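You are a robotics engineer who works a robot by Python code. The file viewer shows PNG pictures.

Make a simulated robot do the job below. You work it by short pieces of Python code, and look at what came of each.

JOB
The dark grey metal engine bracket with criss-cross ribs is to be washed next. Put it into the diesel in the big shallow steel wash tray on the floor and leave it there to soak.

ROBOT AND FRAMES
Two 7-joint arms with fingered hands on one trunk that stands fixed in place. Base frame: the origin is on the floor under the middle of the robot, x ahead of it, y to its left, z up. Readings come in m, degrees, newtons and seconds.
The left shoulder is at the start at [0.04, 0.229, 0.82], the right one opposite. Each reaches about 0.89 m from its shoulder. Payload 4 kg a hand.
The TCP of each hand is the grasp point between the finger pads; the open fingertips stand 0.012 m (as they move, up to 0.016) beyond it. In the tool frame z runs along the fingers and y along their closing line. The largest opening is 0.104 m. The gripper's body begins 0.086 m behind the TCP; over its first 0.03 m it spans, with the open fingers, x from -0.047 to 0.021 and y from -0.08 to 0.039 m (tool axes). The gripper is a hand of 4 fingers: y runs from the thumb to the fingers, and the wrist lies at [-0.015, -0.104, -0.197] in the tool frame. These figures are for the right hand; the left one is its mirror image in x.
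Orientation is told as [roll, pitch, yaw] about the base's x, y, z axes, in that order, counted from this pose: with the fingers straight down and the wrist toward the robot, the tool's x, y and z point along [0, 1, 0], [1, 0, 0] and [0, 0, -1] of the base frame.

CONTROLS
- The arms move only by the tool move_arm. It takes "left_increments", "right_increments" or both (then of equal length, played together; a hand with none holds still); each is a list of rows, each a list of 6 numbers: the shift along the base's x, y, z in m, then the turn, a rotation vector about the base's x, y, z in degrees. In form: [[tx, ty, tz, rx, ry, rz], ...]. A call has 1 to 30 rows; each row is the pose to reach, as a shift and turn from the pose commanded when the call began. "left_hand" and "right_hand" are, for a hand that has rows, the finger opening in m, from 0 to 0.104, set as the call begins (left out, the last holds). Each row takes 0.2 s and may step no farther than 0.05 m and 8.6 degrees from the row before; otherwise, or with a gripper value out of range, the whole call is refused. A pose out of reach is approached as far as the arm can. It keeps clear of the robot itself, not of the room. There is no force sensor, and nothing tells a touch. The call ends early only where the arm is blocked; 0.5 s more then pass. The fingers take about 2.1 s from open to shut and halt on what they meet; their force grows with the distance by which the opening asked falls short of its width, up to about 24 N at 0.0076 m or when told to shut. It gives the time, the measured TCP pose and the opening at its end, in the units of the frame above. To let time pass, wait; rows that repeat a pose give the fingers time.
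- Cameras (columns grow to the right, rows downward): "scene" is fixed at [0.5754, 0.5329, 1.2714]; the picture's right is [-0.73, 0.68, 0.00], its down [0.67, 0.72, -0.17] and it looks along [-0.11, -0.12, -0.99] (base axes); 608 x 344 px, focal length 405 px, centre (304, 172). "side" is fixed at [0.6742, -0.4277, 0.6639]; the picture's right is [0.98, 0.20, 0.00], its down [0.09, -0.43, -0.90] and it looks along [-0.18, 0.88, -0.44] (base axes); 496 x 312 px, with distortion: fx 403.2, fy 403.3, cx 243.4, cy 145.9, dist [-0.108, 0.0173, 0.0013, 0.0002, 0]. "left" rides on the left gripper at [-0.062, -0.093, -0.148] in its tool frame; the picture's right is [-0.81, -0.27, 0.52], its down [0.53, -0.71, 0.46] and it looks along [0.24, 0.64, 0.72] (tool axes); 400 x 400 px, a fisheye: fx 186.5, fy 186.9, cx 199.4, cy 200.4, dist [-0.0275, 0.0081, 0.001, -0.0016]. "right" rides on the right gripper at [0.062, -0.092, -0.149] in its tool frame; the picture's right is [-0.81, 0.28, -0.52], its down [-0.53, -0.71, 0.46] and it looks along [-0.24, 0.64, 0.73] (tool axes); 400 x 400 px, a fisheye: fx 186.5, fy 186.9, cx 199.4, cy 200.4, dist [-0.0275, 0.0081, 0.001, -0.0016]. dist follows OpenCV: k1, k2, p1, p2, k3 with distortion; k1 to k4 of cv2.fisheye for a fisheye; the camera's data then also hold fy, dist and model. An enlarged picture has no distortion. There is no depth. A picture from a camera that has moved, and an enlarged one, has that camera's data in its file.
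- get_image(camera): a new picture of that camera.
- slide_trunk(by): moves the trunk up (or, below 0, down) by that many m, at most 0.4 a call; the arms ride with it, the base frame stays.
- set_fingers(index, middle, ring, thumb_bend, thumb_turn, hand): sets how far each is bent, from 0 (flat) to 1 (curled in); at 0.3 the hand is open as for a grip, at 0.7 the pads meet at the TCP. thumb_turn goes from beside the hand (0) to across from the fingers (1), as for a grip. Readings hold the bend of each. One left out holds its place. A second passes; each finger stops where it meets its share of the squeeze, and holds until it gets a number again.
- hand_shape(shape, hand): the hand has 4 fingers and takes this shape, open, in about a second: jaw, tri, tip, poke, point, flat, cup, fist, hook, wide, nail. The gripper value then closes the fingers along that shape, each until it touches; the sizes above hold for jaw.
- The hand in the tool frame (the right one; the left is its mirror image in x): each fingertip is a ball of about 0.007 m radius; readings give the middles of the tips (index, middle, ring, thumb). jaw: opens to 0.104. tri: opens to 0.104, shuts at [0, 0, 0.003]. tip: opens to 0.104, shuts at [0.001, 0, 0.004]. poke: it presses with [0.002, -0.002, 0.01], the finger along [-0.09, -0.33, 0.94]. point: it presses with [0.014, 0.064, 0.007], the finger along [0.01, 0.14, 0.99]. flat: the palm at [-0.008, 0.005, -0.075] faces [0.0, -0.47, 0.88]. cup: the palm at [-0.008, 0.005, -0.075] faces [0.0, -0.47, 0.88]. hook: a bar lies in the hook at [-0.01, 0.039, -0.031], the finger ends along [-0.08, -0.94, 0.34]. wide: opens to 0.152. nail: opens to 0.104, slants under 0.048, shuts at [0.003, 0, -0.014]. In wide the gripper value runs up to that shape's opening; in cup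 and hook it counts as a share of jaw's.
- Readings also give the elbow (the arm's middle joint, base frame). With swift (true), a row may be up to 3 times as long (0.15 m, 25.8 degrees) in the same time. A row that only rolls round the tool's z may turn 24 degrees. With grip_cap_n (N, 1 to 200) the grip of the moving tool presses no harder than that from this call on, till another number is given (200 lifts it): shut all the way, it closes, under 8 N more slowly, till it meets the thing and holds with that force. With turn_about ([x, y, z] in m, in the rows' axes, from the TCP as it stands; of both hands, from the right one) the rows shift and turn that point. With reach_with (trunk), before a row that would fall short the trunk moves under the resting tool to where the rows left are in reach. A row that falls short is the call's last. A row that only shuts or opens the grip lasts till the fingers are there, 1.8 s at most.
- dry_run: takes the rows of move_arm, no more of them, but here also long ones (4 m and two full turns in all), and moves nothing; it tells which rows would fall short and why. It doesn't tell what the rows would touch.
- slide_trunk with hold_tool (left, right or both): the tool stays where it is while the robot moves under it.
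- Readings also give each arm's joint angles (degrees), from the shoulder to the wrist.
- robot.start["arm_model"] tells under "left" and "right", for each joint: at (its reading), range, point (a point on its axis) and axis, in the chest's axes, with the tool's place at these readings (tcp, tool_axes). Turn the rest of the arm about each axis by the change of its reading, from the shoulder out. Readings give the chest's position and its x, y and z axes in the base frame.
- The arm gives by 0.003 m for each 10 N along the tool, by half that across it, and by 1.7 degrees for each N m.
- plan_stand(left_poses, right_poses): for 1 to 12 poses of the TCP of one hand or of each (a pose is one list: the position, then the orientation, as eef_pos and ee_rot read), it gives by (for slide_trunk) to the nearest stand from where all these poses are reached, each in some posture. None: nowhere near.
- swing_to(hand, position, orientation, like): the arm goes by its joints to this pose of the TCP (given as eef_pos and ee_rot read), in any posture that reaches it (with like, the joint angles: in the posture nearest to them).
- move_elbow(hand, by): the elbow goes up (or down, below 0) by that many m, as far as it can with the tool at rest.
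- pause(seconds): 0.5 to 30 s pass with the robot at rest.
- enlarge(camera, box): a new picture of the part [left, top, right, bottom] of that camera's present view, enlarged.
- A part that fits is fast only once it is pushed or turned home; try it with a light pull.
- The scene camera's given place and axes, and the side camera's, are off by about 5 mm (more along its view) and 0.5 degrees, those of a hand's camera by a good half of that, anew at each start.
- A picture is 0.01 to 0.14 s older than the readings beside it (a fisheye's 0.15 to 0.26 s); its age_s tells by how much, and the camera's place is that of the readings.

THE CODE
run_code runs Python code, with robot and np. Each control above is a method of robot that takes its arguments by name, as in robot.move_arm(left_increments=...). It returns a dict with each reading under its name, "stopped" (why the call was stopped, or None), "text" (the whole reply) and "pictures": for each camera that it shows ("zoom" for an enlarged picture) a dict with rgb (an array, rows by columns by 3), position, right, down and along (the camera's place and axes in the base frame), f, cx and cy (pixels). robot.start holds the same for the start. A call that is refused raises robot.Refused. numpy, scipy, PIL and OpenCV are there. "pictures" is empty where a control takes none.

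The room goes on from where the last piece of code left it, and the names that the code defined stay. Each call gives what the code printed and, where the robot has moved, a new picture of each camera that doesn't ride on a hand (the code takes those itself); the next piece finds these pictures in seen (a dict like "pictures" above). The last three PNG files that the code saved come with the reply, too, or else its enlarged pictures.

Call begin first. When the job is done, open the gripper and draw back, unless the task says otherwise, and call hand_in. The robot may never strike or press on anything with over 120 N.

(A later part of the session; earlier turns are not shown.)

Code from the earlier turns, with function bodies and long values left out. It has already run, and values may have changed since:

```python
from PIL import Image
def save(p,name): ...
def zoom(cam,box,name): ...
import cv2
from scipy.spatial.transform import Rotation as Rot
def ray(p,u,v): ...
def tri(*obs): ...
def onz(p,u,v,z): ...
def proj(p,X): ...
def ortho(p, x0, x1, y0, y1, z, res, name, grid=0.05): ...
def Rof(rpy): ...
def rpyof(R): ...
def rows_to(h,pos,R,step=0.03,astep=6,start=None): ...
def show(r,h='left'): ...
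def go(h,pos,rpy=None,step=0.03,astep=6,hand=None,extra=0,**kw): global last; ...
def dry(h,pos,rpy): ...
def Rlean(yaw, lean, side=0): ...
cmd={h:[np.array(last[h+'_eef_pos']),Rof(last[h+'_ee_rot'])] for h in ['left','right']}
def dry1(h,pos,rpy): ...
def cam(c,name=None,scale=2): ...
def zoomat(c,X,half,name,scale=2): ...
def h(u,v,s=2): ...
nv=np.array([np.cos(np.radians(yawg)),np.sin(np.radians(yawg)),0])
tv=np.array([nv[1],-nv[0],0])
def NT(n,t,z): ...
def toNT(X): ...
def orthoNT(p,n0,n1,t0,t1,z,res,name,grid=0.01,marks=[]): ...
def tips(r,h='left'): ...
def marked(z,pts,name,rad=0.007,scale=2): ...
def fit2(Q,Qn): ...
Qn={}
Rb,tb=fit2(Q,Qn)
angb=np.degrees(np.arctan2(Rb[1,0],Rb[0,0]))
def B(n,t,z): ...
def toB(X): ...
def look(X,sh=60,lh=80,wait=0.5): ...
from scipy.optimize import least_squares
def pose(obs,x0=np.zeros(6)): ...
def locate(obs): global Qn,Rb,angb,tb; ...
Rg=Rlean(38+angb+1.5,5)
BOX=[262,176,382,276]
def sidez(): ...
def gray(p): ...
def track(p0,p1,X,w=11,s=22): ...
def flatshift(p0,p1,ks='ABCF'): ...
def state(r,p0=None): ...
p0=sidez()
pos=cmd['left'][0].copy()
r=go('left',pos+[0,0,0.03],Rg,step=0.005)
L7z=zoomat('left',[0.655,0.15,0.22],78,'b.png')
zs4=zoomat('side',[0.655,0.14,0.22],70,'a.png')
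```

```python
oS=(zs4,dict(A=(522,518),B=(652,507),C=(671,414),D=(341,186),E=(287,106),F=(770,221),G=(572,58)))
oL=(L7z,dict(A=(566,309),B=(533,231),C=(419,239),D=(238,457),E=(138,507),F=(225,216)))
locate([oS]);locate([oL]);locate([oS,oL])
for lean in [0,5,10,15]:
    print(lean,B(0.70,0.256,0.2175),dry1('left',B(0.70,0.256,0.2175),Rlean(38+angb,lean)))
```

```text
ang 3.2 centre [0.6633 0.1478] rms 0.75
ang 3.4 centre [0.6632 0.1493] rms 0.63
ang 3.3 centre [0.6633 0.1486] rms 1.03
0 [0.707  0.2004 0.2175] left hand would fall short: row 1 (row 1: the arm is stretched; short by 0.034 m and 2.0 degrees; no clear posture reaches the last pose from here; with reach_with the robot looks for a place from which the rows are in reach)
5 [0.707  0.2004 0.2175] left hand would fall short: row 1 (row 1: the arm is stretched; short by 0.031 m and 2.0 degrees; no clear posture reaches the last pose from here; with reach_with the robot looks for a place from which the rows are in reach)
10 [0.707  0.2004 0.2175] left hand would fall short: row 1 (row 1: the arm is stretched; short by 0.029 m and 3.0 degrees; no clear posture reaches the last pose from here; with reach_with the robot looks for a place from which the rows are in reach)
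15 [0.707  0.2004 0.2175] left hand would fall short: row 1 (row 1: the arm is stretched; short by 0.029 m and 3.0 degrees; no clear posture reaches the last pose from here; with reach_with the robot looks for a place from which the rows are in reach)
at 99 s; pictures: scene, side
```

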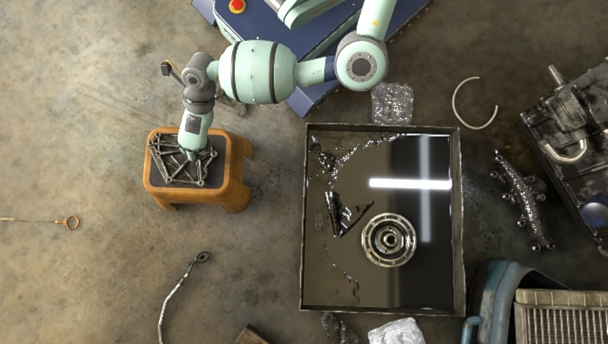

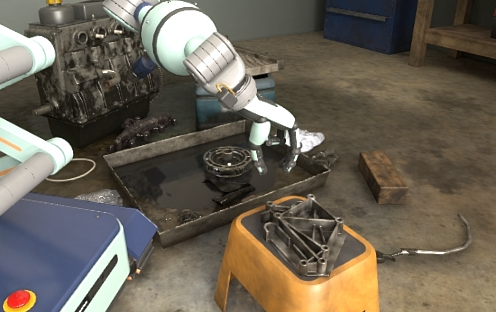

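```python
Rg=Rlean(38+angb+1.5,4)
go('left',B(0.609,0.267,0.27),Rg,step=0.015,astep=5,hand=0.035)
r=go('left',B(0.609,0.267,0.24),Rg,step=0.006);state(r)
p0=sidez()
r=go('left',B(0.609,0.267,0.226),Rg,step=0.003);state(r,p0)
r=go('left',B(0.609,0.267,0.225),Rg,hand=0.031,extra=3);state(r,p0)
r=go('left',B(0.609,0.267,0.2185),Rg,step=0.0015);state(r,p0)
for cap in [6,12,18,200]:
    print('cap',cap)
    r=robot.move_arm(left_increments=[[0]*6]*3,left_hand=0.0,grip_cap_n=cap);state(r,p0)
    for i in range(3):
        r=robot.pause(seconds=0.7);state(r,p0)
r,a,b=look(B(0.62,0.265,0.225),45)
```

```text
t 101.0 stop None left [0.6444, 0.1293, 0.2726] [0.5, -4.0, 42.9] gap 0.0357 q [46.5, 6.3, -65.1, 51.0, 2.3, -74.9, 94.9] elbow [0.3, 0.2388, 0.5657] chest [0.011, 0.0009, 0.7953]
t 103.2 stop None left [0.6448, 0.1316, 0.2413] [0.3, -4.1, 42.8] gap 0.0357 q [46.3, 2.6, -65.4, 40.8, 0.8, -68.0, 96.2] elbow [0.2963, 0.2157, 0.5656] chest [0.0111, 0.0009, 0.7953]
t 103.2 gap 0.0357 tcp [0.6079 0.2666 0.2413] I [0.6336 0.2734 0.2402] M [0.6332 0.2585 0.2389] T [0.5825 0.267  0.2365] 
t 104.7 stop None left [0.6447, 0.1323, 0.2254] [0.3, -4.1, 42.9] gap 0.0357 q [47.6, 0.7, -70.1, 35.0, 3.7, -64.3, 98.8] elbow [0.304, 0.2041, 0.5698] chest [0.0111, 0.0009, 0.795]
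t 104.7 gap 0.0357 tcp [0.6083 0.266  0.2254] I [0.634  0.2728 0.2243] M [0.6336 0.2579 0.223 ] T [0.5829 0.2665 0.2206] A[ 0. -0.] B[-0. -0.] C[ 0. -0.] F[ 0. -0.]
t 105.9 stop None left [0.6453, 0.1322, 0.2249] [0.3, -4.1, 42.9] gap 0.0313 q [47.6, 0.7, -70.0, 34.7, 3.7, -64.1, 98.8] elbow [0.3052, 0.2034, 0.5703] chest [0.0111, 0.0009, 0.795]
t 105.9 gap 0.0313 tcp [0.6087 0.2665 0.2249] I [0.6323 0.2751 0.2232] M [0.6316 0.2569 0.2228] T [0.5859 0.267  0.2204] A[1.9 0.2] B[1.9 0.2] C[1.9 0.1] F[ 1.7 -0.1]
t 107.2 stop None left [0.6455, 0.1318, 0.2212] [0.3, -4.1, 42.8] gap 0.0314 q [48.8, -0.5, -74.1, 31.2, 6.9, -61.9, 100.2] elbow [0.3073, 0.1966, 0.5751] chest [0.0104, -0.0009, 0.7947]
t 107.2 gap 0.0314 tcp [0.6085 0.2669 0.2212] I [0.6322 0.2756 0.2195] M [0.6316 0.2567 0.2187] T [0.5858 0.2674 0.2167] A[1.9 0.2] B[1.9 0.2] C[1.9 0.1] F[ 1.7 -0.1]
cap 6
t 108.3 gap 0.0251 tcp [0.6084 0.2658 0.2209] I [0.6283 0.2729 0.2188] M [0.6251 0.2565 0.2181] T [0.5898 0.2659 0.2175] A[1.8 0.2] B[1.9 0.2] C[1.9 0.1] F[ 1.7 -0.1]
t 109.0 gap 0.025 tcp [0.6085 0.2659 0.221 ] I [0.6284 0.273  0.2189] M [0.6252 0.2565 0.2182] T [0.5887 0.2659 0.2166] A[1.8 0.2] B[1.9 0.2] C[1.9 0.1] F[ 1.7 -0.1]
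t 109.7 gap 0.025 tcp [0.6085 0.2659 0.221 ] I [0.6284 0.273  0.2189] M [0.6252 0.2565 0.2182] T [0.5887 0.2659 0.2166] A[1.8 0.2] B[1.9 0.2] C[1.9 0.1] F[ 1.7 -0.1]
t 110.4 gap 0.025 tcp [0.6084 0.266  0.221 ] I [0.6283 0.273  0.2189] M [0.6251 0.2566 0.2182] T [0.5887 0.266  0.2166] A[1.8 0.2] B[1.9 0.2] C[1.9 0.1] F[ 1.7 -0.1]
cap 12
t 111.2 gap 0.0211 tcp [0.6087 0.2663 0.221 ] I [0.6271 0.2753 0.2179] M [0.624  0.2563 0.219 ] T [0.5915 0.2654 0.2181] A[1.9 0.5] B[2.  0.5] C[2.  0.5] F[2.  0.6]
t 111.9 gap 0.0209 tcp [0.6087 0.2662 0.221 ] I [0.6271 0.2752 0.2179] M [0.6241 0.2562 0.219 ] T [0.5916 0.2653 0.2181] A[1.9 0.5] B[2.  0.5] C[2.  0.5] F[1.8 0.5]
t 112.6 gap 0.0199 tcp [0.6087 0.2662 0.2212] I [0.6271 0.2752 0.2181] M [0.6236 0.2565 0.2182] T [0.5921 0.2664 0.2175] A[1.9 0.5] B[2.  0.5] C[2.  0.5] F[1.8 0.5]
t 113.3 gap 0.0198 tcp [0.6088 0.2662 0.2212] I [0.6272 0.2752 0.2181] M [0.6237 0.2565 0.2182] T [0.5922 0.2663 0.2175] A[1.9 0.6] B[2.  0.6] C[2.1 0.6] F[2.  0.6]
cap 18
t 114.0 gap 0.0177 tcp [0.6095 0.2664 0.22  ] I [0.6258 0.2758 0.2178] M [0.6241 0.2588 0.2165] T [0.5944 0.2671 0.2166] A[2.7 2.2] B[2.6 2.1] C[2.6 2.1] F[2.7 2.2]
t 114.7 gap 0.0174 tcp [0.6094 0.2663 0.22  ] I [0.6257 0.2757 0.2177] M [0.624  0.2587 0.2165] T [0.5941 0.2677 0.2171] A[2.7 2.2] B[2.6 2.2] C[2.6 2.2] F[2.7 2.3]
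t 115.4 gap 0.0174 tcp [0.6093 0.2663 0.22  ] I [0.6256 0.2757 0.2177] M [0.6239 0.2587 0.2165] T [0.594  0.2678 0.2171] A[2.7 2.2] B[2.6 2.2] C[2.6 2.2] F[2.7 2.3]
t 116.1 gap 0.0173 tcp [0.6094 0.2664 0.22  ] I [0.6256 0.2757 0.2177] M [0.624  0.2588 0.2165] T [0.5949 0.2664 0.2165] A[2.7 2.2] B[2.6 2.2] C[2.6 2.2] F[2.7 2.3]
cap 200
t 116.8 gap 0.0158 tcp [0.6092 0.2663 0.2202] I [0.6241 0.2754 0.2179] M [0.6233 0.259  0.2171] T [0.5947 0.2663 0.2167] A[1.1 2.9] B[0.9 3.2] C[1.2 3.6] F[1.8 4.6]
t 117.5 gap 0.015 tcp [0.6092 0.2666 0.2203] I [0.624  0.2758 0.218 ] M [0.6232 0.2593 0.2172] T [0.5947 0.2666 0.2168] A[0.5 3.6] B[0.1 4.2] C[0.6 5. ] F[1.6 6.8]
t 118.2 gap 0.015 tcp [0.6092 0.2666 0.2203] I [0.624  0.2758 0.218 ] M [0.6232 0.2593 0.2172] T [0.5947 0.2666 0.2168] A[0.5 3.6] B[0.1 4.2] C[0.6 5. ] F[1.6 6.8]
t 118.9 gap 0.015 tcp [0.6092 0.2666 0.2203] I [0.624  0.2758 0.218 ] M [0.6232 0.2593 0.2172] T [0.5947 0.2666 0.2168] A[0.5 3.6] B[0.1 4.2] C[0.6 5. ] F[1.6 6.8]
[0.6458, 0.1324, 0.2203] tcpB [0.6092 0.2666 0.2203] [0.3, -4.3, 42.9] 0.015 [0.64, 0.64, 1.0, 0.63, 1.0] [[-0.0096, 0.0144, 0.0033], [0.0069, 0.014, 0.0042], [0.0251, -0.004, -0.0665], [0.0004, -0.0147, 0.0024]]
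  tip [0.624  0.2758 0.218 ]
  tip [0.6232 0.2593 0.2172]
  tip [0.5995 0.2421 0.2864]
  tip [0.5947 0.2666 0.2168]
at 119 s; pictures: scene, side, a.png, b.png
```

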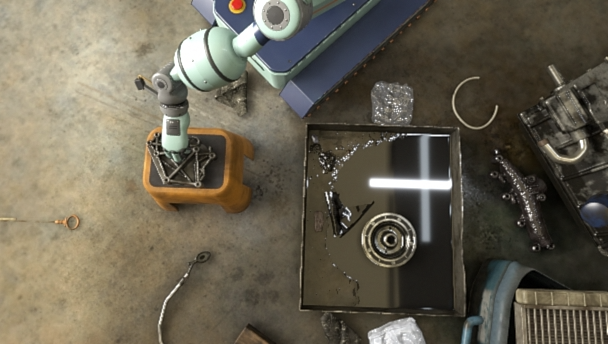

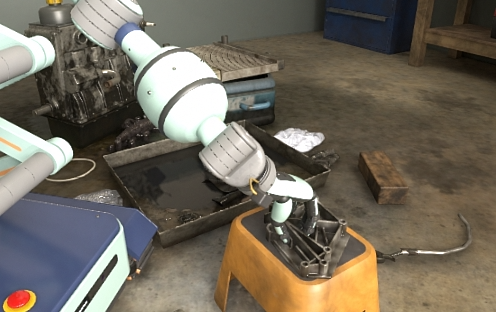

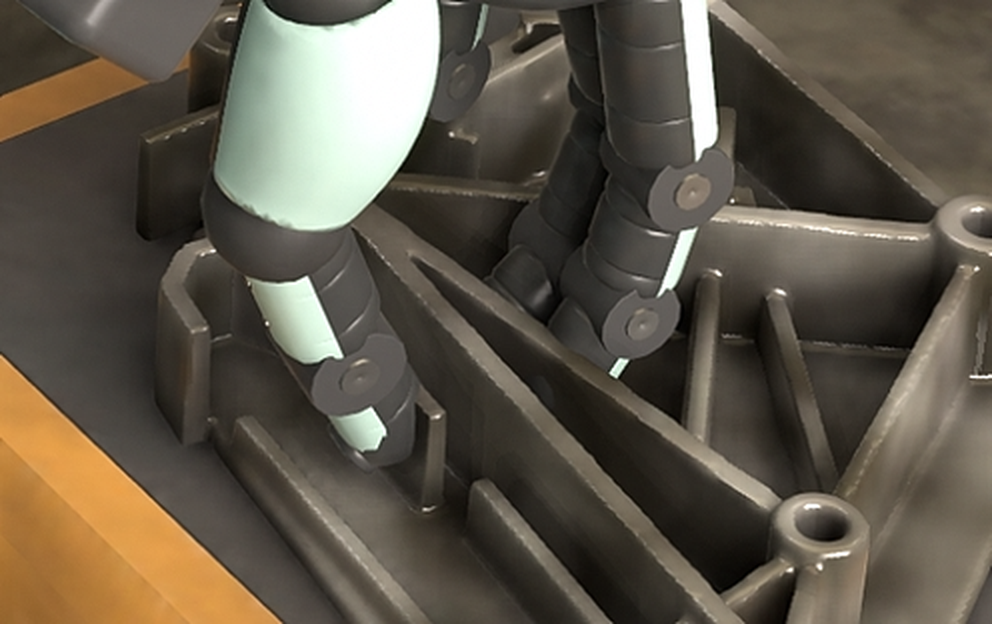

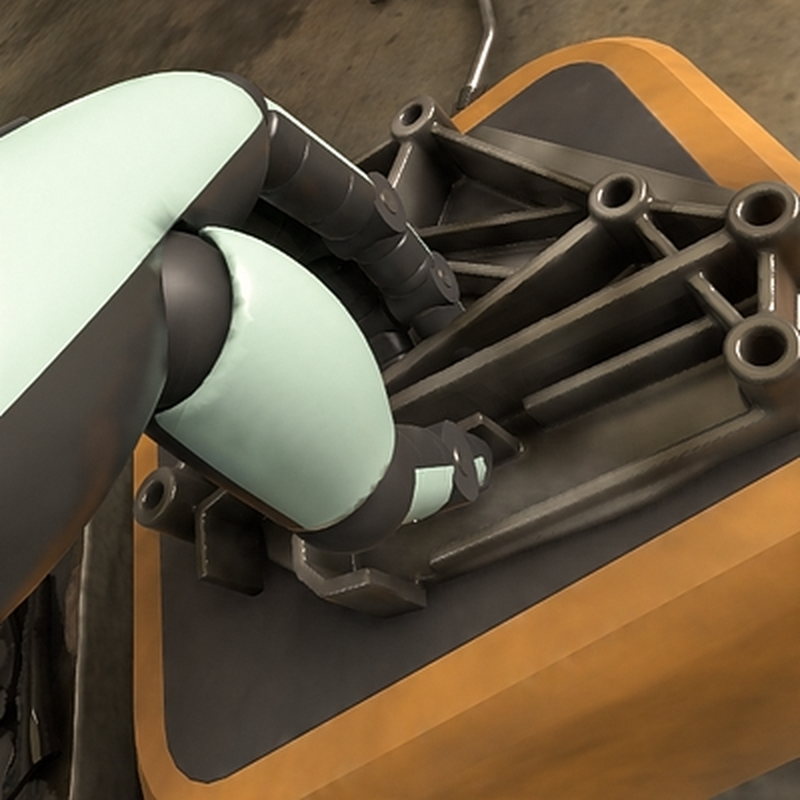

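```python
LBOX=[170,150,370,350]
def snap(): return [robot.enlarge(camera='side',box=BOX)['pictures']['zoom'],robot.enlarge(camera='left',box=LBOX)['pictures']['zoom']]
class Tracker:
    def __init__(s,keys=('ABCFG','ABCFE')):
        s.keys=keys;s.P={k:Qn[k].copy() for k in Qn};s.c=B(0.633,0.266,0.211);s.x=np.zeros(6);s.ref=snap()
        s.nb=np.r_[Rb@nv[:2],0];s.tb=np.r_[Rb@tv[:2],0]
    def pts(s,x): 
        R=Rot.from_rotvec(x[3:]).as_matrix();return {k:R@(s.P[k]-s.c)+s.c+x[:3] for k in s.P}
    def update(s,rekey=False,verbose=True):
        new=snap();obs=[];cur=s.pts(s.x);ref=s.pts(getattr(s,'xref',np.zeros(6)))
        for p0,p1,ks in zip(s.ref,new,s.keys):
            for k in ks:
                uv=proj(p0,ref[k])[0]
                if not(12<uv[0]<p0['rgb'].shape[1]-12 and 12<uv[1]<p0['rgb'].shape[0]-12): continue
                d,c=track(p0,p1,ref[k],w=9,s=30)
                if c>0.7: obs.append((p1,k,uv+d))
        f=lambda x:np.concatenate([proj(p,s.pts(x)[k])[0]-uv for p,k,uv in obs])
        r=least_squares(f,s.x,loss='soft_l1');s.x=r.x;x=s.x;rv=np.degrees(x[3:])
        if rekey: s.ref=new;s.xref=x.copy()
        s.last=new
        return 'shift n,t,z %s rot n,t,z %s n=%d rms %.2f'%((np.array([x[:3]@s.nb,x[:3]@s.tb,x[2]])*1000).round(1),np.array([rv@s.nb,rv@s.tb,rv[2]]).round(1),len(obs),np.sqrt(np.mean(r.fun**2)))
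locate([(b,dict(A=(765,347),B=(767,206),C=(619,191),F=(414,118),E=(154,492)))])
TK=Tracker()
def st(r): 
    T_=[toB(X) for X in tips(r)]
    print('t',r['t'],'gap',r['left_finger_gap'],'z',r['left_eef_pos'][2],'I',T_[0],'M',T_[1],'T',T_[3],'\n     ',TK.update())
st(robot.pause(seconds=0.5))
pos=cmd['left'][0].copy()
r=go('left',pos+[0,0,0.006],None,step=0.003);st(r)
for i in range(6): st(robot.pause(seconds=0.5))
save(TK.last[0],'a.png');save(TK.last[1],'b.png')
```

```text
ang 1.6 centre [0.6684 0.146 ] rms 1.14
t 119.9 gap 0.015 z 0.2203 I [0.622  0.2708 0.218 ] M [0.6208 0.2543 0.2172] T [0.5924 0.2625 0.2168] 
      shift n,t,z [ 0. -0.  0.] rot n,t,z [-0.  0.  0.] n=9 rms 0.02
t 120.9 stop None left [0.6456, 0.1317, 0.2249] [0.5, -4.1, 42.7] gap 0.0147 q [49.8, 1.2, -77.7, 34.4, 10.0, -63.5, 101.4] elbow [0.3095, 0.2049, 0.5801] chest [0.0107, -0.0009, 0.7942]
t 120.9 gap 0.0147 z 0.2249 I [0.6226 0.2707 0.2211] M [0.6198 0.252  0.2219] T [0.592  0.2647 0.2226] 
      shift n,t,z [-0.3 -0.4  5.8] rot n,t,z [ 2.9 -3.2 -0.4] n=9 rms 0.98
t 121.4 gap 0.0146 z 0.2249 I [0.6229 0.2694 0.2217] M [0.6198 0.2518 0.2219] T [0.592  0.2646 0.2226] 
      shift n,t,z [-0.3 -0.9  5.9] rot n,t,z [ 3.1 -3.5 -0.2] n=9 rms 0.93
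t 121.9 gap 0.0141 z 0.2249 I [0.6223 0.2695 0.2219] M [0.6199 0.2518 0.2219] T [0.5928 0.2627 0.2219] 
      shift n,t,z [-0.4 -0.9  5.9] rot n,t,z [ 3.1 -3.5 -0.2] n=9 rms 0.92
t 122.4 gap 0.0142 z 0.2249 I [0.6223 0.2693 0.2218] M [0.6199 0.2516 0.2219] T [0.5928 0.2626 0.2219] 
      shift n,t,z [-0.4 -1.2  5.8] rot n,t,z [ 3.1 -3.4 -0.3] n=9 rms 0.94
t 123.0 gap 0.0142 z 0.2249 I [0.6223 0.2693 0.2218] M [0.6199 0.2516 0.2219] T [0.5928 0.2626 0.2219] 
      shift n,t,z [-0.4 -1.1  5.9] rot n,t,z [ 3.1 -3.4 -0.3] n=9 rms 0.93
t 123.5 gap 0.0141 z 0.2248 I [0.6224 0.2692 0.2217] M [0.6199 0.2515 0.2218] T [0.5927 0.2619 0.2223] 
      shift n,t,z [-0.4 -1.4  5.7] rot n,t,z [ 3.1 -3.3 -0.3] n=9 rms 0.93
t 124.0 gap 0.0141 z 0.2249 I [0.6224 0.2692 0.2218] M [0.6199 0.2515 0.2219] T [0.5927 0.2619 0.2224] 
      shift n,t,z [-0.4 -1.4  5.7] rot n,t,z [ 3.1 -3.3 -0.4] n=9 rms 0.93
at 124 s; pictures: scene, side, a.png, b.png
```

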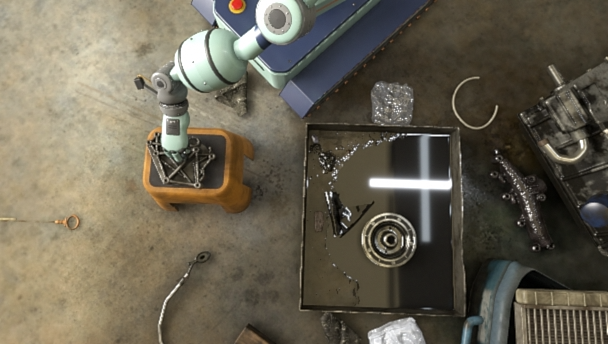

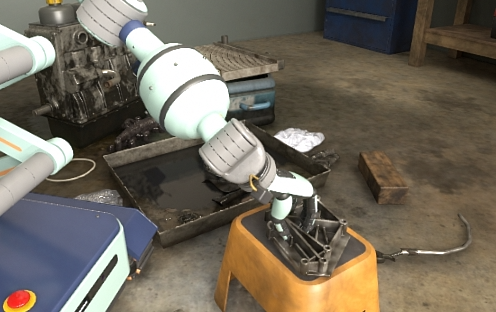

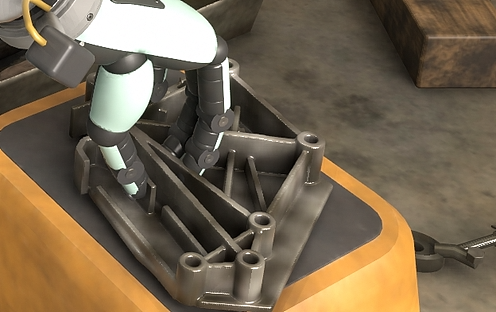

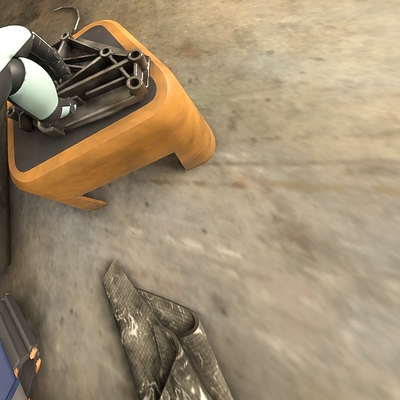

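```python
pl=cam('left');print(proj(pl,B(0.62,0.27,0.225)))
u,v=proj(pl,B(0.62,0.27,0.225))[0];LBOX=[int(u-85),int(v-85),int(u+85),int(v+85)]
TK.ref=snap();TK.xref=TK.x.copy()
def st(r,rekey=False): 
    T_=[toB(X) for X in tips(r)]
    R=Rot.from_rotvec(TK.x[3:]).as_matrix()
    s=TK.update(rekey)
    R=Rot.from_rotvec(TK.x[3:]).as_matrix()
    Tb=[toB(R.T@(X-TK.c-TK.x[:3])+TK.c) for X in tips(r)]
    print('t',r['t'],'gap',r['left_finger_gap'],'z',r['left_eef_pos'][2],'in bracket: I',Tb[0],'M',Tb[1],'T',Tb[3],'\n     ',s)
st(robot.pause(seconds=0.5))
for dz in [0.009,0.012]:
    r=robot.move_arm(left_increments=[[0,0,0.0015,0,0,0],[0,0,0.003,0,0,0]]);cmd['left'][0]=cmd['left'][0]+[0,0,0.003];st(r)
    st(robot.pause(seconds=0.5));st(robot.pause(seconds=0.5),True)
save(TK.last[0],'a.png');save(TK.last[1],'b.png')
```

```text
[[206.3777 221.0917]]
t 124.5 gap 0.0133 z 0.2248 in bracket: I [0.6224 0.2704 0.2159] M [0.6201 0.2545 0.2157] T [0.5927 0.2633 0.2144] 
      shift n,t,z [-0.3 -1.5  5.5] rot n,t,z [ 3.2 -3.3 -0.3] n=10 rms 0.09
t 125.3 gap 0.0125 z 0.2275 in bracket: I [0.6258 0.2654 0.214 ] M [0.6243 0.2513 0.2112] T [0.5965 0.2583 0.2107] 
      shift n,t,z [-3.6  2.7 10. ] rot n,t,z [ 7.3 -4.8 -6. ] n=9 rms 4.22
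t 125.8 gap 0.0125 z 0.2277 in bracket: I [0.6255 0.2652 0.2137] M [0.624  0.2512 0.2106] T [0.5958 0.2595 0.2099] 
      shift n,t,z [-3.3  2.9 10.4] rot n,t,z [ 8.3 -5.1 -6.3] n=9 rms 4.73
t 126.3 gap 0.0125 z 0.2278 in bracket: I [0.6263 0.2643 0.213 ] M [0.625  0.2503 0.2097] T [0.5981 0.2599 0.2084] 
      shift n,t,z [-4.   4.1 11.2] rot n,t,z [ 8.8 -5.6 -5.8] n=9 rms 4.63
t 127.0 gap 0.0132 z 0.231 in bracket: I [0.6245 0.2652 0.2121] M [0.6227 0.2488 0.2094] T [0.5957 0.2596 0.2068] 
      shift n,t,z [-2.8  2.8 14.6] rot n,t,z [ 9.5 -7.5 -0.9] n=9 rms 1.94
t 127.5 gap 0.0132 z 0.2309 in bracket: I [0.625  0.2651 0.2121] M [0.6233 0.2487 0.2096] T [0.5962 0.2592 0.2067] 
      shift n,t,z [-3.2  2.5 14.4] rot n,t,z [ 8.9 -7.9 -0.1] n=9 rms 2.49
t 128.0 gap 0.0132 z 0.2308 in bracket: I [0.6245 0.2643 0.2116] M [0.6219 0.2483 0.2093] T [0.5964 0.2587 0.2069] 
      shift n,t,z [-3.2  2.5 14.4] rot n,t,z [ 8.9 -7.9 -0.1] n=9 rms 2.52
at 128 s; pictures: scene, side, a.png, b.png
```

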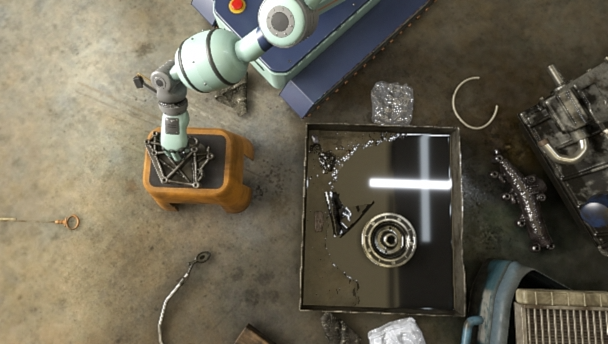

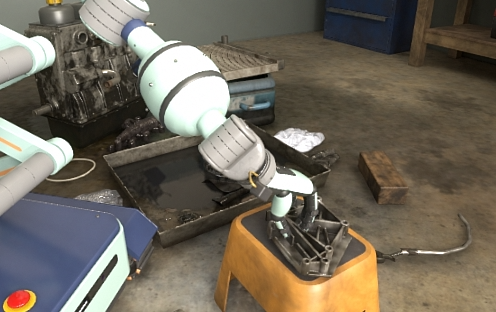

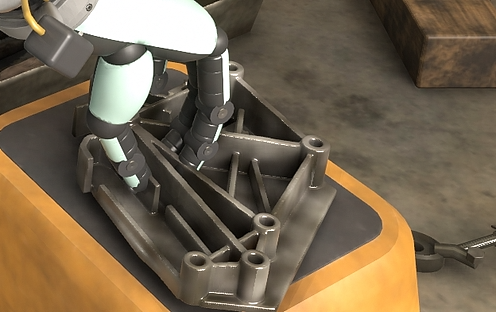

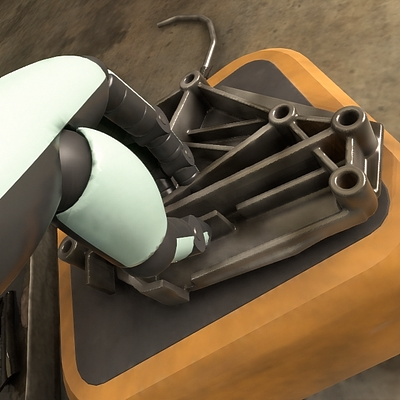

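```python
def big(p,name,s=2): Image.fromarray(p['rgb']).resize((p['rgb'].shape[1]*s,p['rgb'].shape[0]*s),Image.LANCZOS).save(name)
a,b=snap();big(a,'a.png');big(b,'b.png')
zr=zoomat('right',B(0.63,0.265,0.22),28,'c.png')
```

```text
at 128 s; pictures: a.png, b.png, c.png
```

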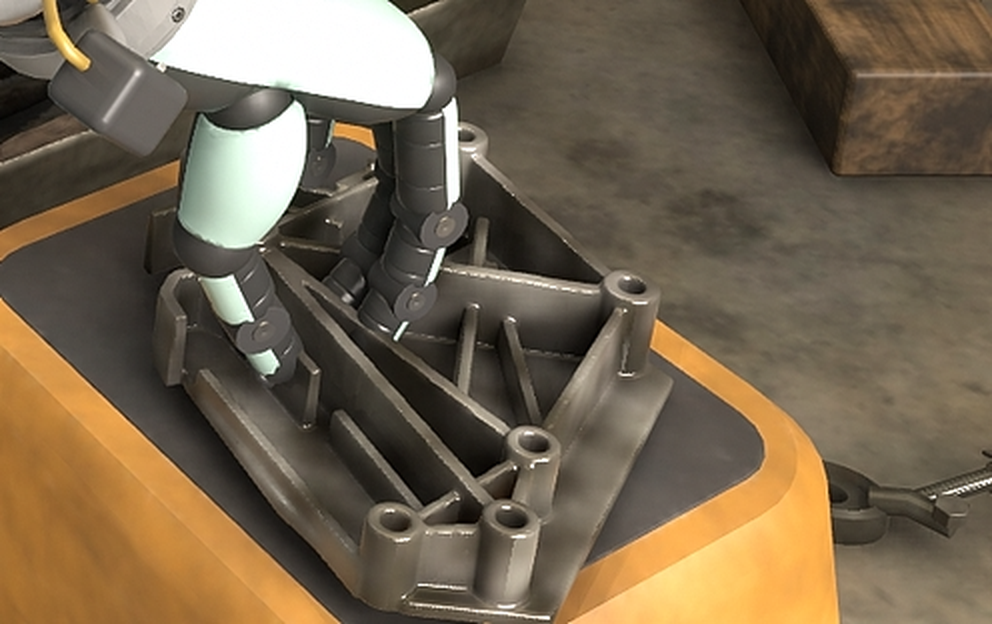

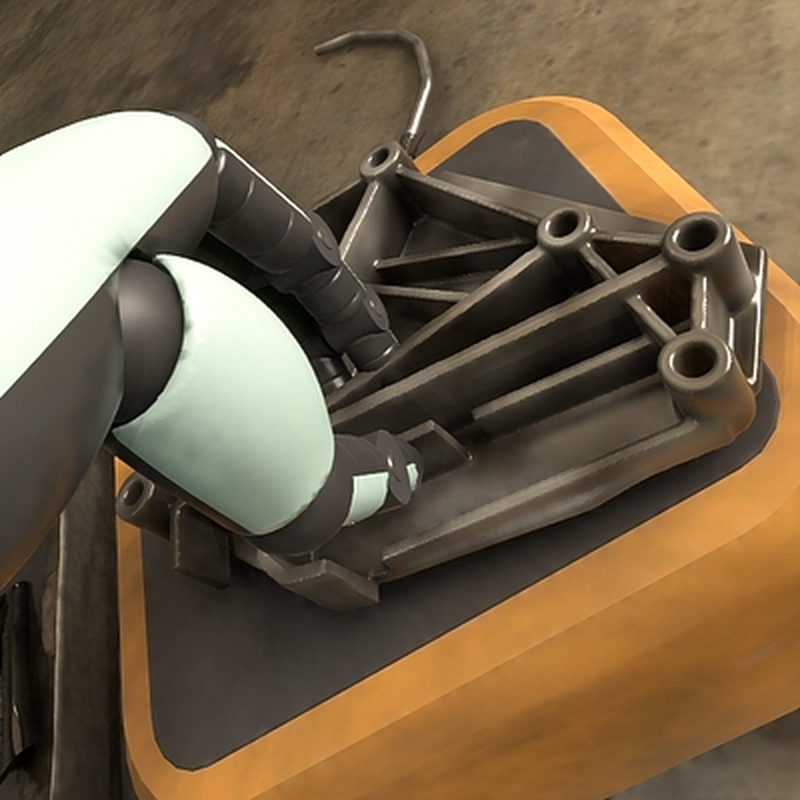

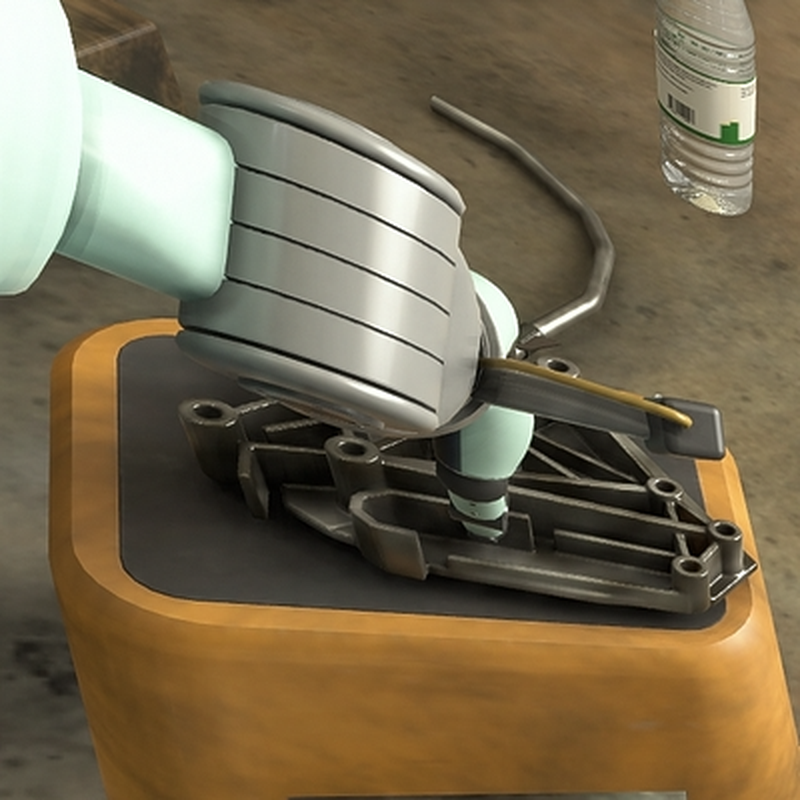

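```python
def fit6(obs,r,x0=None):
    P={k:Qn[k] for k in Qn};c=B(0.633,0.266,0.211)
    def f(x):
        R=Rot.from_rotvec(x[3:]).as_matrix()
        return np.concatenate([proj(p,R@(P[k]-c)+c+x[:3])[0]-np.array(h(*uv)) for p,d in obs for k,uv in d.items()])
    s=least_squares(f,np.zeros(6) if x0 is None else x0);x=s.x;R=Rot.from_rotvec(x[3:]).as_matrix()
    nb=np.r_[Rb@nv[:2],0];tb_=np.r_[Rb@tv[:2],0];rv=np.degrees(x[3:])
    print('shift n,t,z',(np.array([x[:3]@nb,x[:3]@tb_,x[2]])*1000).round(1),'rot n,t,z',np.array([rv@nb,rv@tb_,rv[2]]).round(1),'rms',np.sqrt(np.mean(s.fun**2)).round(2))
    print(' tips in bracket',[toB(R.T@(X-c-x[:3])+c) for X in tips(r)[[0,1,3]]])
    return x,R,c
r=robot.pause(seconds=0.5)
oa=(a,dict(A=(393,521),B=(511,517),C=(533,444),F=(629,285),G=(465,136)))
ob=(b,dict(A=(695,361),B=(697,237),C=(564,226),F=(380,158),E=(134,494)))
oc=(zr,dict(A=(689,566),B=(727,529),C=(665,485),D=(353,449),E=(208,412)))
fit6([ob],r);fit6([oa],r);fit6([oa,ob],r)
```

```text
shift n,t,z [0.6 3.6 2.1] rot n,t,z [ 0.4 -3.  -0.5] rms 0.37
 tips in bracket [array([0.6202, 0.2633, 0.2247]), array([0.6173, 0.2473, 0.225 ]), array([0.5918, 0.2576, 0.2232])]
shift n,t,z [11.7 -8.1 -8.9] rot n,t,z [ 0.  -1.3 -1.6] rms 0.72
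 tips in bracket [array([0.6095, 0.2756, 0.2359]), array([0.6064, 0.2596, 0.2364]), array([0.581 , 0.2704, 0.2352])]
shift n,t,z [-0.   4.   3.5] rot n,t,z [-0.5 -2.9 -1.2] rms 1.04
 tips in bracket [array([0.6208, 0.2633, 0.2234]), array([0.6178, 0.2473, 0.2239]), array([0.5923, 0.258 , 0.222 ])]
at 128 s; pictures: scene, side
```

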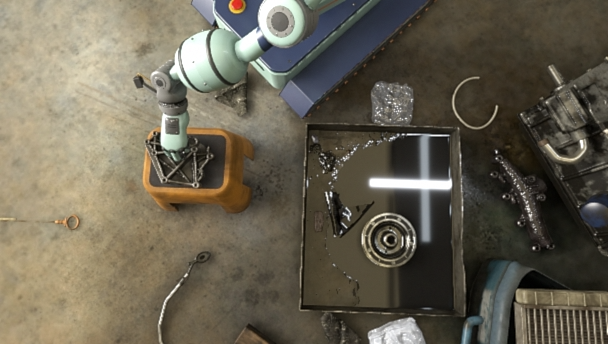

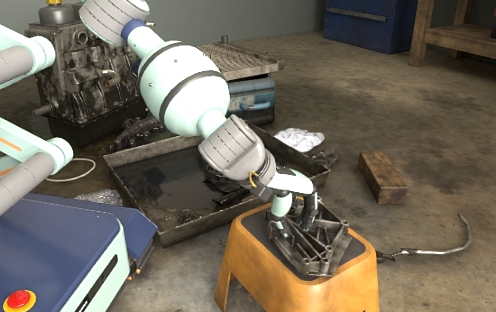

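```python
pos=cmd['left'][0].copy()
r=go('left',pos+[0,0,-0.006],None,step=0.0015);state(r)
r=go('left',pos+[0,0,-0.006],None,hand=0.025,extra=4);state(r)
r=go('left',pos+[0,0,0.03],None,step=0.005);state(r)
go('left',[0.60,0.19,0.31],[0,0,10],step=0.015)
r=robot.hand_shape(shape='tip',hand='left')
r=go('left',[0.60,0.19,0.31],None,hand=0.07,extra=5);print(r['left_bend'],r['left_fingertips'])
robot.pause(seconds=0.5)
L8z=zoomat('left',[0.665,0.15,0.22],78,'b.png')
zs5=zoomat('side',[0.655,0.14,0.25],85,'a.png')
```

```text
t 129.9 stop None left [0.6456, 0.1327, 0.2252] [0.5, -4.2, 42.8] gap 0.0143 q [49.7, 1.4, -77.5, 34.8, 9.8, -63.9, 101.5] elbow [0.3101, 0.2049, 0.5784] chest [0.0105, -0.0009, 0.7942]
t 129.9 gap 0.0143 tcp [0.6069 0.2617 0.2252] I [0.6223 0.2691 0.2222] M [0.6209 0.254  0.2225] T [0.5929 0.2616 0.2227] 
t 132.0 stop None left [0.6462, 0.1333, 0.2268] [0.5, -4.3, 42.7] gap 0.0247 q [49.7, 1.4, -77.5, 34.9, 9.7, -63.9, 101.4] elbow [0.308, 0.2083, 0.5772] chest [0.0102, -0.001, 0.7942]
t 132.0 gap 0.0247 tcp [0.6078 0.2616 0.2268] I [0.6264 0.269  0.2248] M [0.6271 0.2521 0.2229] T [0.5881 0.2616 0.2216] 
t 134.1 stop None left [0.6448, 0.132, 0.2613] [0.3, -4.1, 42.8] gap 0.0263 q [50.6, 6.5, -75.9, 47.4, 10.5, -71.9, 100.1] elbow [0.3084, 0.2405, 0.5807] chest [0.0104, -0.001, 0.7942]
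t 134.1 gap 0.0263 tcp [0.6059 0.2617 0.2613] I [0.6257 0.2695 0.2585] M [0.6256 0.2513 0.2593] T [0.585  0.2635 0.2566] 
t 135.6 stop None left [0.5976, 0.1917, 0.3129] [-0.2, -0.3, 9.9] gap 0.0263 q [51.6, 35.7, -80.4, 85.4, 21.5, -59.9, 76.7] elbow [0.2726, 0.4035, 0.612] chest [0.0111, -0.0003, 0.7952]
t 138.9 stop None left [0.598, 0.1916, 0.3129] [-0.3, -0.3, 10.1] gap 0.0702 q [51.6, 35.7, -80.4, 85.3, 21.6, -60.0, 76.7] elbow [0.2752, 0.4059, 0.6159] chest [0.0112, -0.0003, 0.7952]
[0.42, 0.93, 0.95, 0.44, 1.0] [[0.0, 0.0415, 0.0041], [0.0093, -0.0039, -0.0475], [0.0247, -0.007, -0.0555], [0.0005, -0.0432, 0.003]]
at 139 s; pictures: scene, side, b.png, a.png
```

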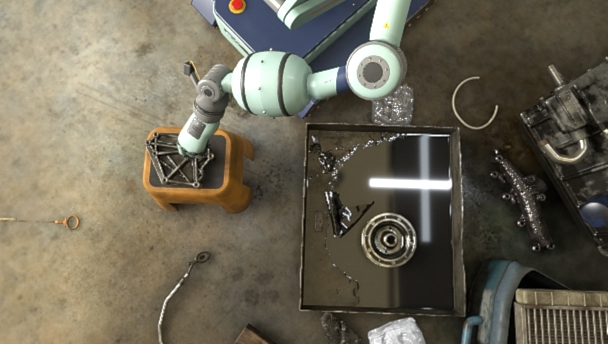

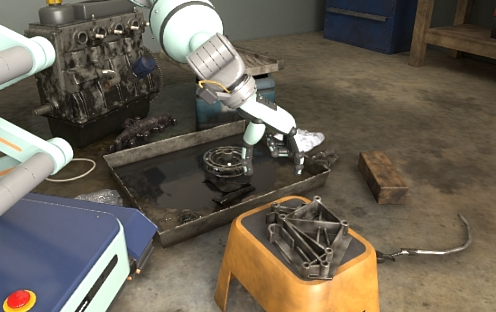

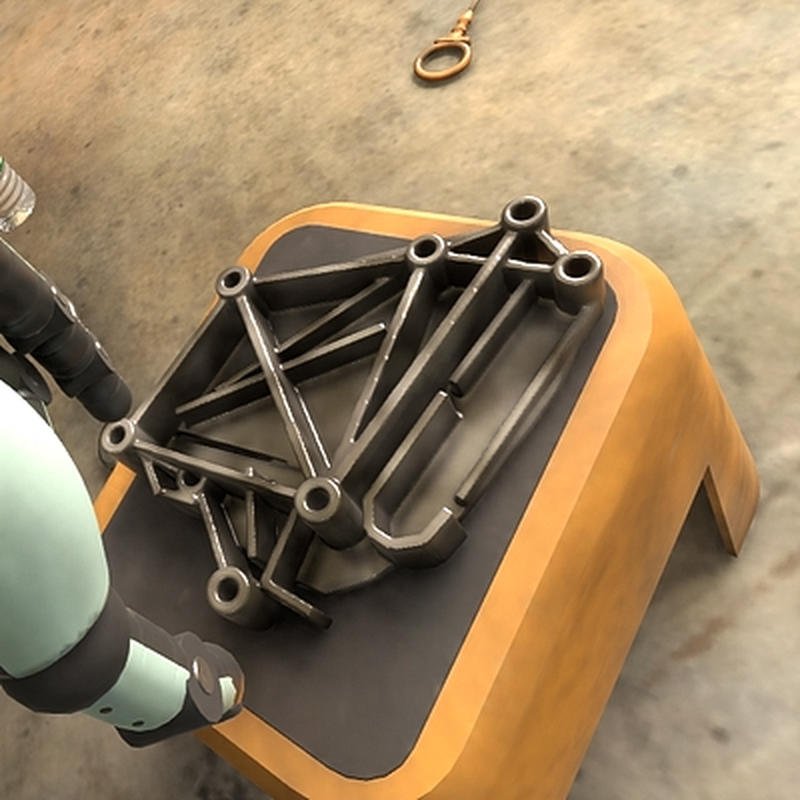

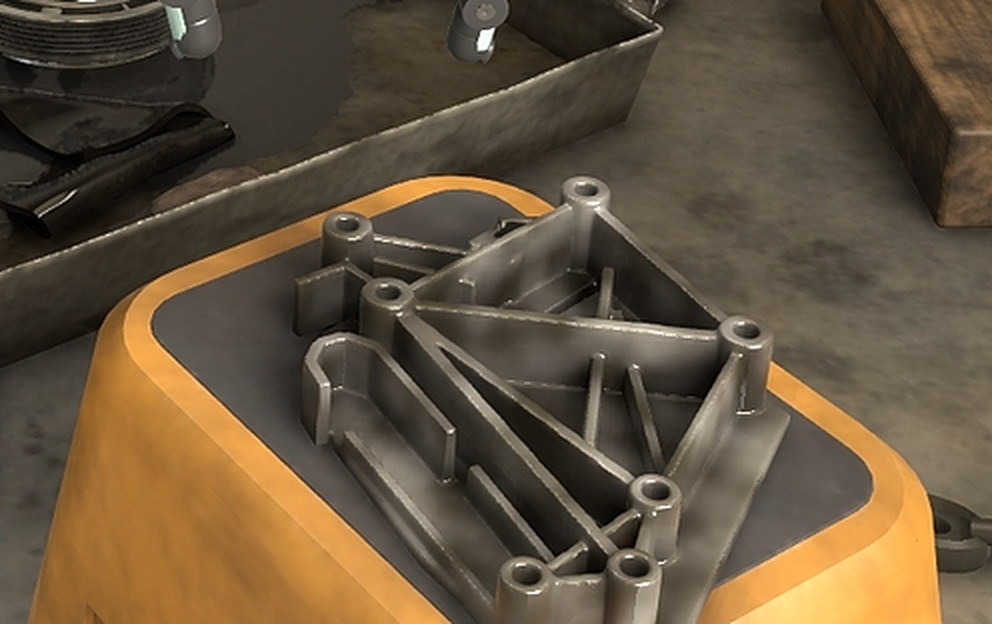

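```python
oS=(zs5,dict(A=(523,573),B=(635,566),C=(655,492),D=(387,293),E=(347,226),F=(745,331),G=(585,190)))
oL=(L8z,dict(A=(579,267),B=(524,212),C=(426,248),D=(317,497),E=(229,588),F=(232,280),G=(118,434)))
locate([oS]);locate([oL]);locate([oS,oL])
Rp=Rlean(-10,0)
off=Rp@np.array([0,0.0415,0.0041])
tipP=B(0.629,0.2515,0.218);print(tipP,tipP-off)
print(dry1('left',tipP-off,Rp))
go('left',tipP-off+[0,0,0.06],Rp,step=0.015,astep=5)
go('left',tipP-off+[0,0,0.025],Rp,step=0.006)
r,a,b=look(B(0.61,0.24,0.235),70,90)
```

```text
ang 0.9 centre [0.6711 0.1428] rms 0.67
ang 1.0 centre [0.6712 0.1442] rms 0.58
ang 0.9 centre [0.6712 0.1437] rms 0.88
[0.6589 0.1525 0.218 ] [0.6181 0.1597 0.2221]
every row is in reach
t 141.6 stop None left [0.6165, 0.1586, 0.2835] [-0.1, -0.4, -10.1] gap 0.0702 q [53.3, 31.8, -84.5, 74.8, 29.0, -41.8, 56.8] elbow [0.2898, 0.3868, 0.6141] chest [0.0111, -0.0003, 0.7953]
t 143.1 stop None left [0.6181, 0.1588, 0.2473] [-0.1, -0.4, -10.1] gap 0.0702 q [51.3, 28.3, -85.8, 67.1, 27.3, -36.6, 57.5] elbow [0.2916, 0.3669, 0.5983] chest [0.0113, 0.0001, 0.7966]
[0.6182, 0.1589, 0.2478] tcpB [0.6013 0.2209 0.2478] [-0.2, -0.4, -10.1] 0.0702 [0.42, 0.93, 0.95, 0.44, 1.0] [[0.0, 0.0415, 0.0041], [0.0093, -0.0039, -0.0475], [0.0247, -0.007, -0.0555], [0.0005, -0.0432, 0.003]]
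  tip [0.6285 0.2523 0.244 ]
  tip [0.6057 0.2115 0.2952]
  tip [0.6153 0.199  0.3032]
  tip [0.5734 0.188  0.2445]
at 144 s; pictures: scene, side, a.png, b.png
```

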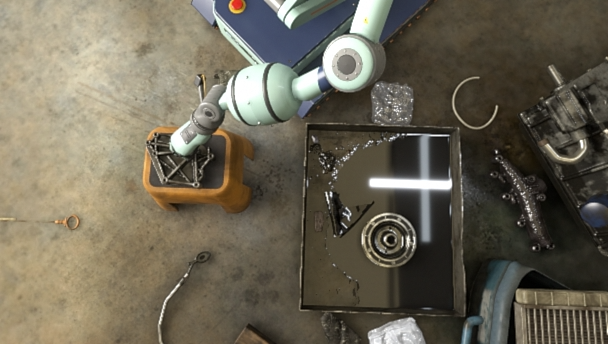

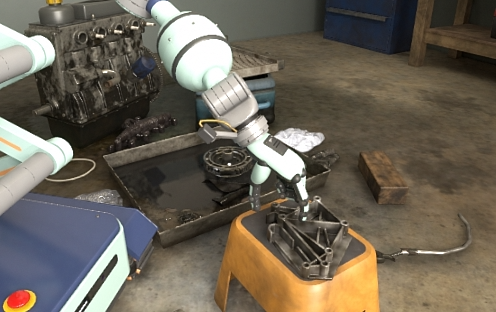

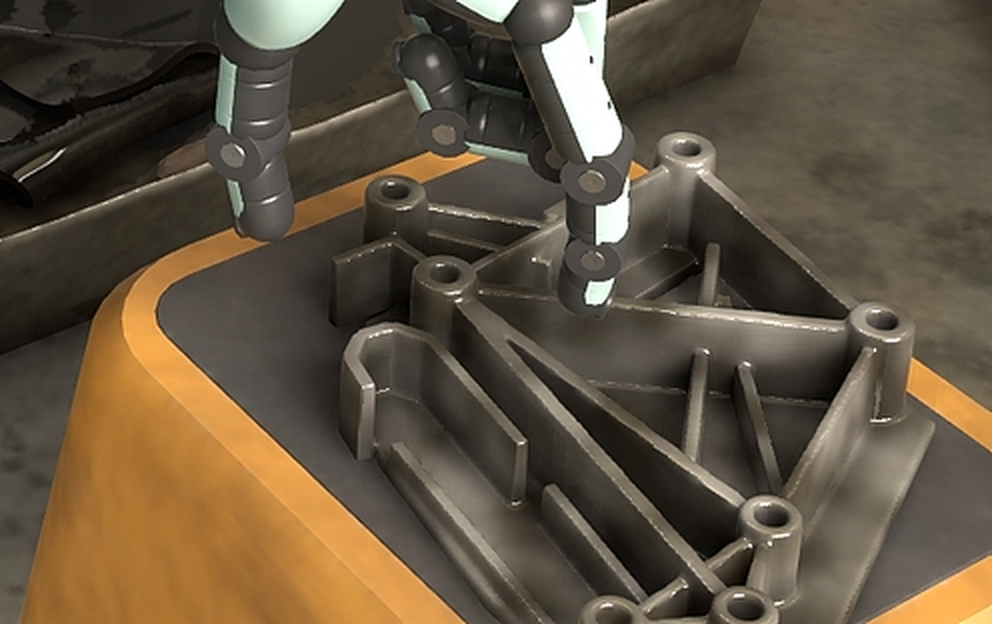

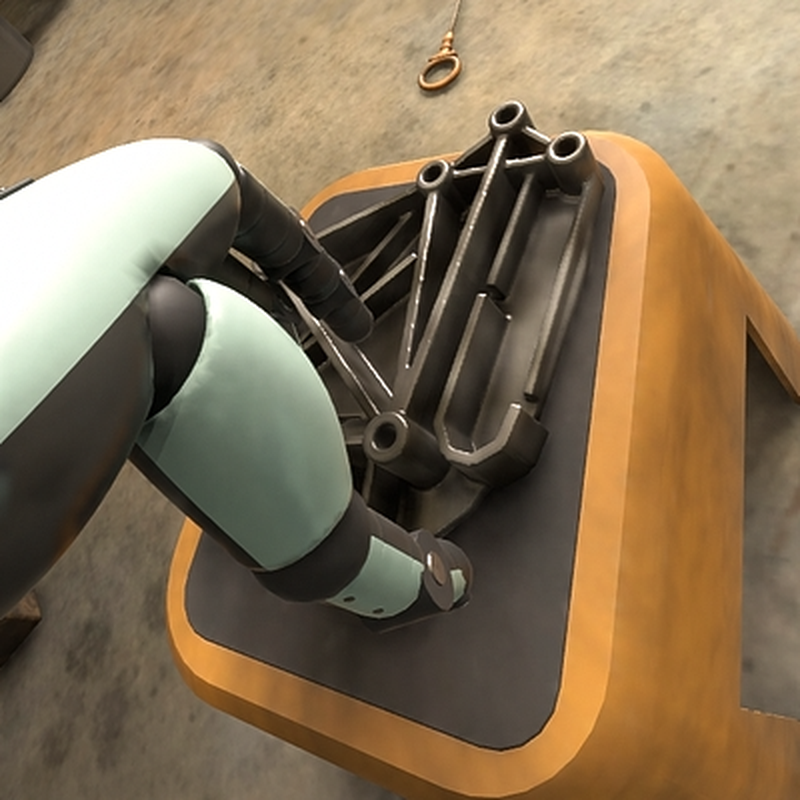

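```python
base=tipP-off
r=go('left',base,Rp,step=0.004);state(r)
dv=np.array([np.cos(np.radians(156)),np.sin(np.radians(156)),0])
r=go('left',base+dv*0.035,Rp,step=0.004);state(r)
r,a,b=look(B(0.61,0.24,0.225),75,90)
```

```text
t 145.4 stop None left [0.6156, 0.1605, 0.2228] [-0.2, -0.4, -10.0] gap 0.0702 q [49.5, 25.7, -85.6, 61.1, 26.6, -32.9, 56.7] elbow [0.2868, 0.3509, 0.5855] chest [0.0112, 0.0, 0.7966]
t 145.4 gap 0.0702 tcp [0.6003 0.218  0.2228] I [0.6276 0.2494 0.219 ] M [0.6047 0.2086 0.2702] T [0.5723 0.1852 0.2195] 
t 147.7 stop None left [0.5837, 0.1742, 0.2228] [0.0, -0.6, -9.9] gap 0.0702 q [46.0, 31.4, -83.5, 70.7, 20.8, -35.8, 60.7] elbow [0.2619, 0.3809, 0.583] chest [0.0111, 0.0001, 0.7966]
t 147.7 gap 0.0702 tcp [0.5841 0.1873 0.2228] I [0.6128 0.2194 0.2194] M [0.5882 0.1779 0.2703] T [0.5561 0.1545 0.2193] 
[0.5838, 0.1741, 0.2228] tcpB [0.5841 0.1875 0.2228] [0.1, -0.5, -9.9] 0.0702 [0.42, 0.93, 0.95, 0.44, 1.0] [[0.0, 0.0415, 0.0047], [0.0093, -0.0039, -0.0475], [0.0247, -0.007, -0.0555], [0.0005, -0.0432, 0.003]]
  tip [0.6115 0.2187 0.2185]
  tip [0.5882 0.1782 0.2703]
  tip [0.5977 0.1656 0.2783]
  tip [0.5561 0.1546 0.2194]
at 148 s; pictures: scene, side, a.png, b.png
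```

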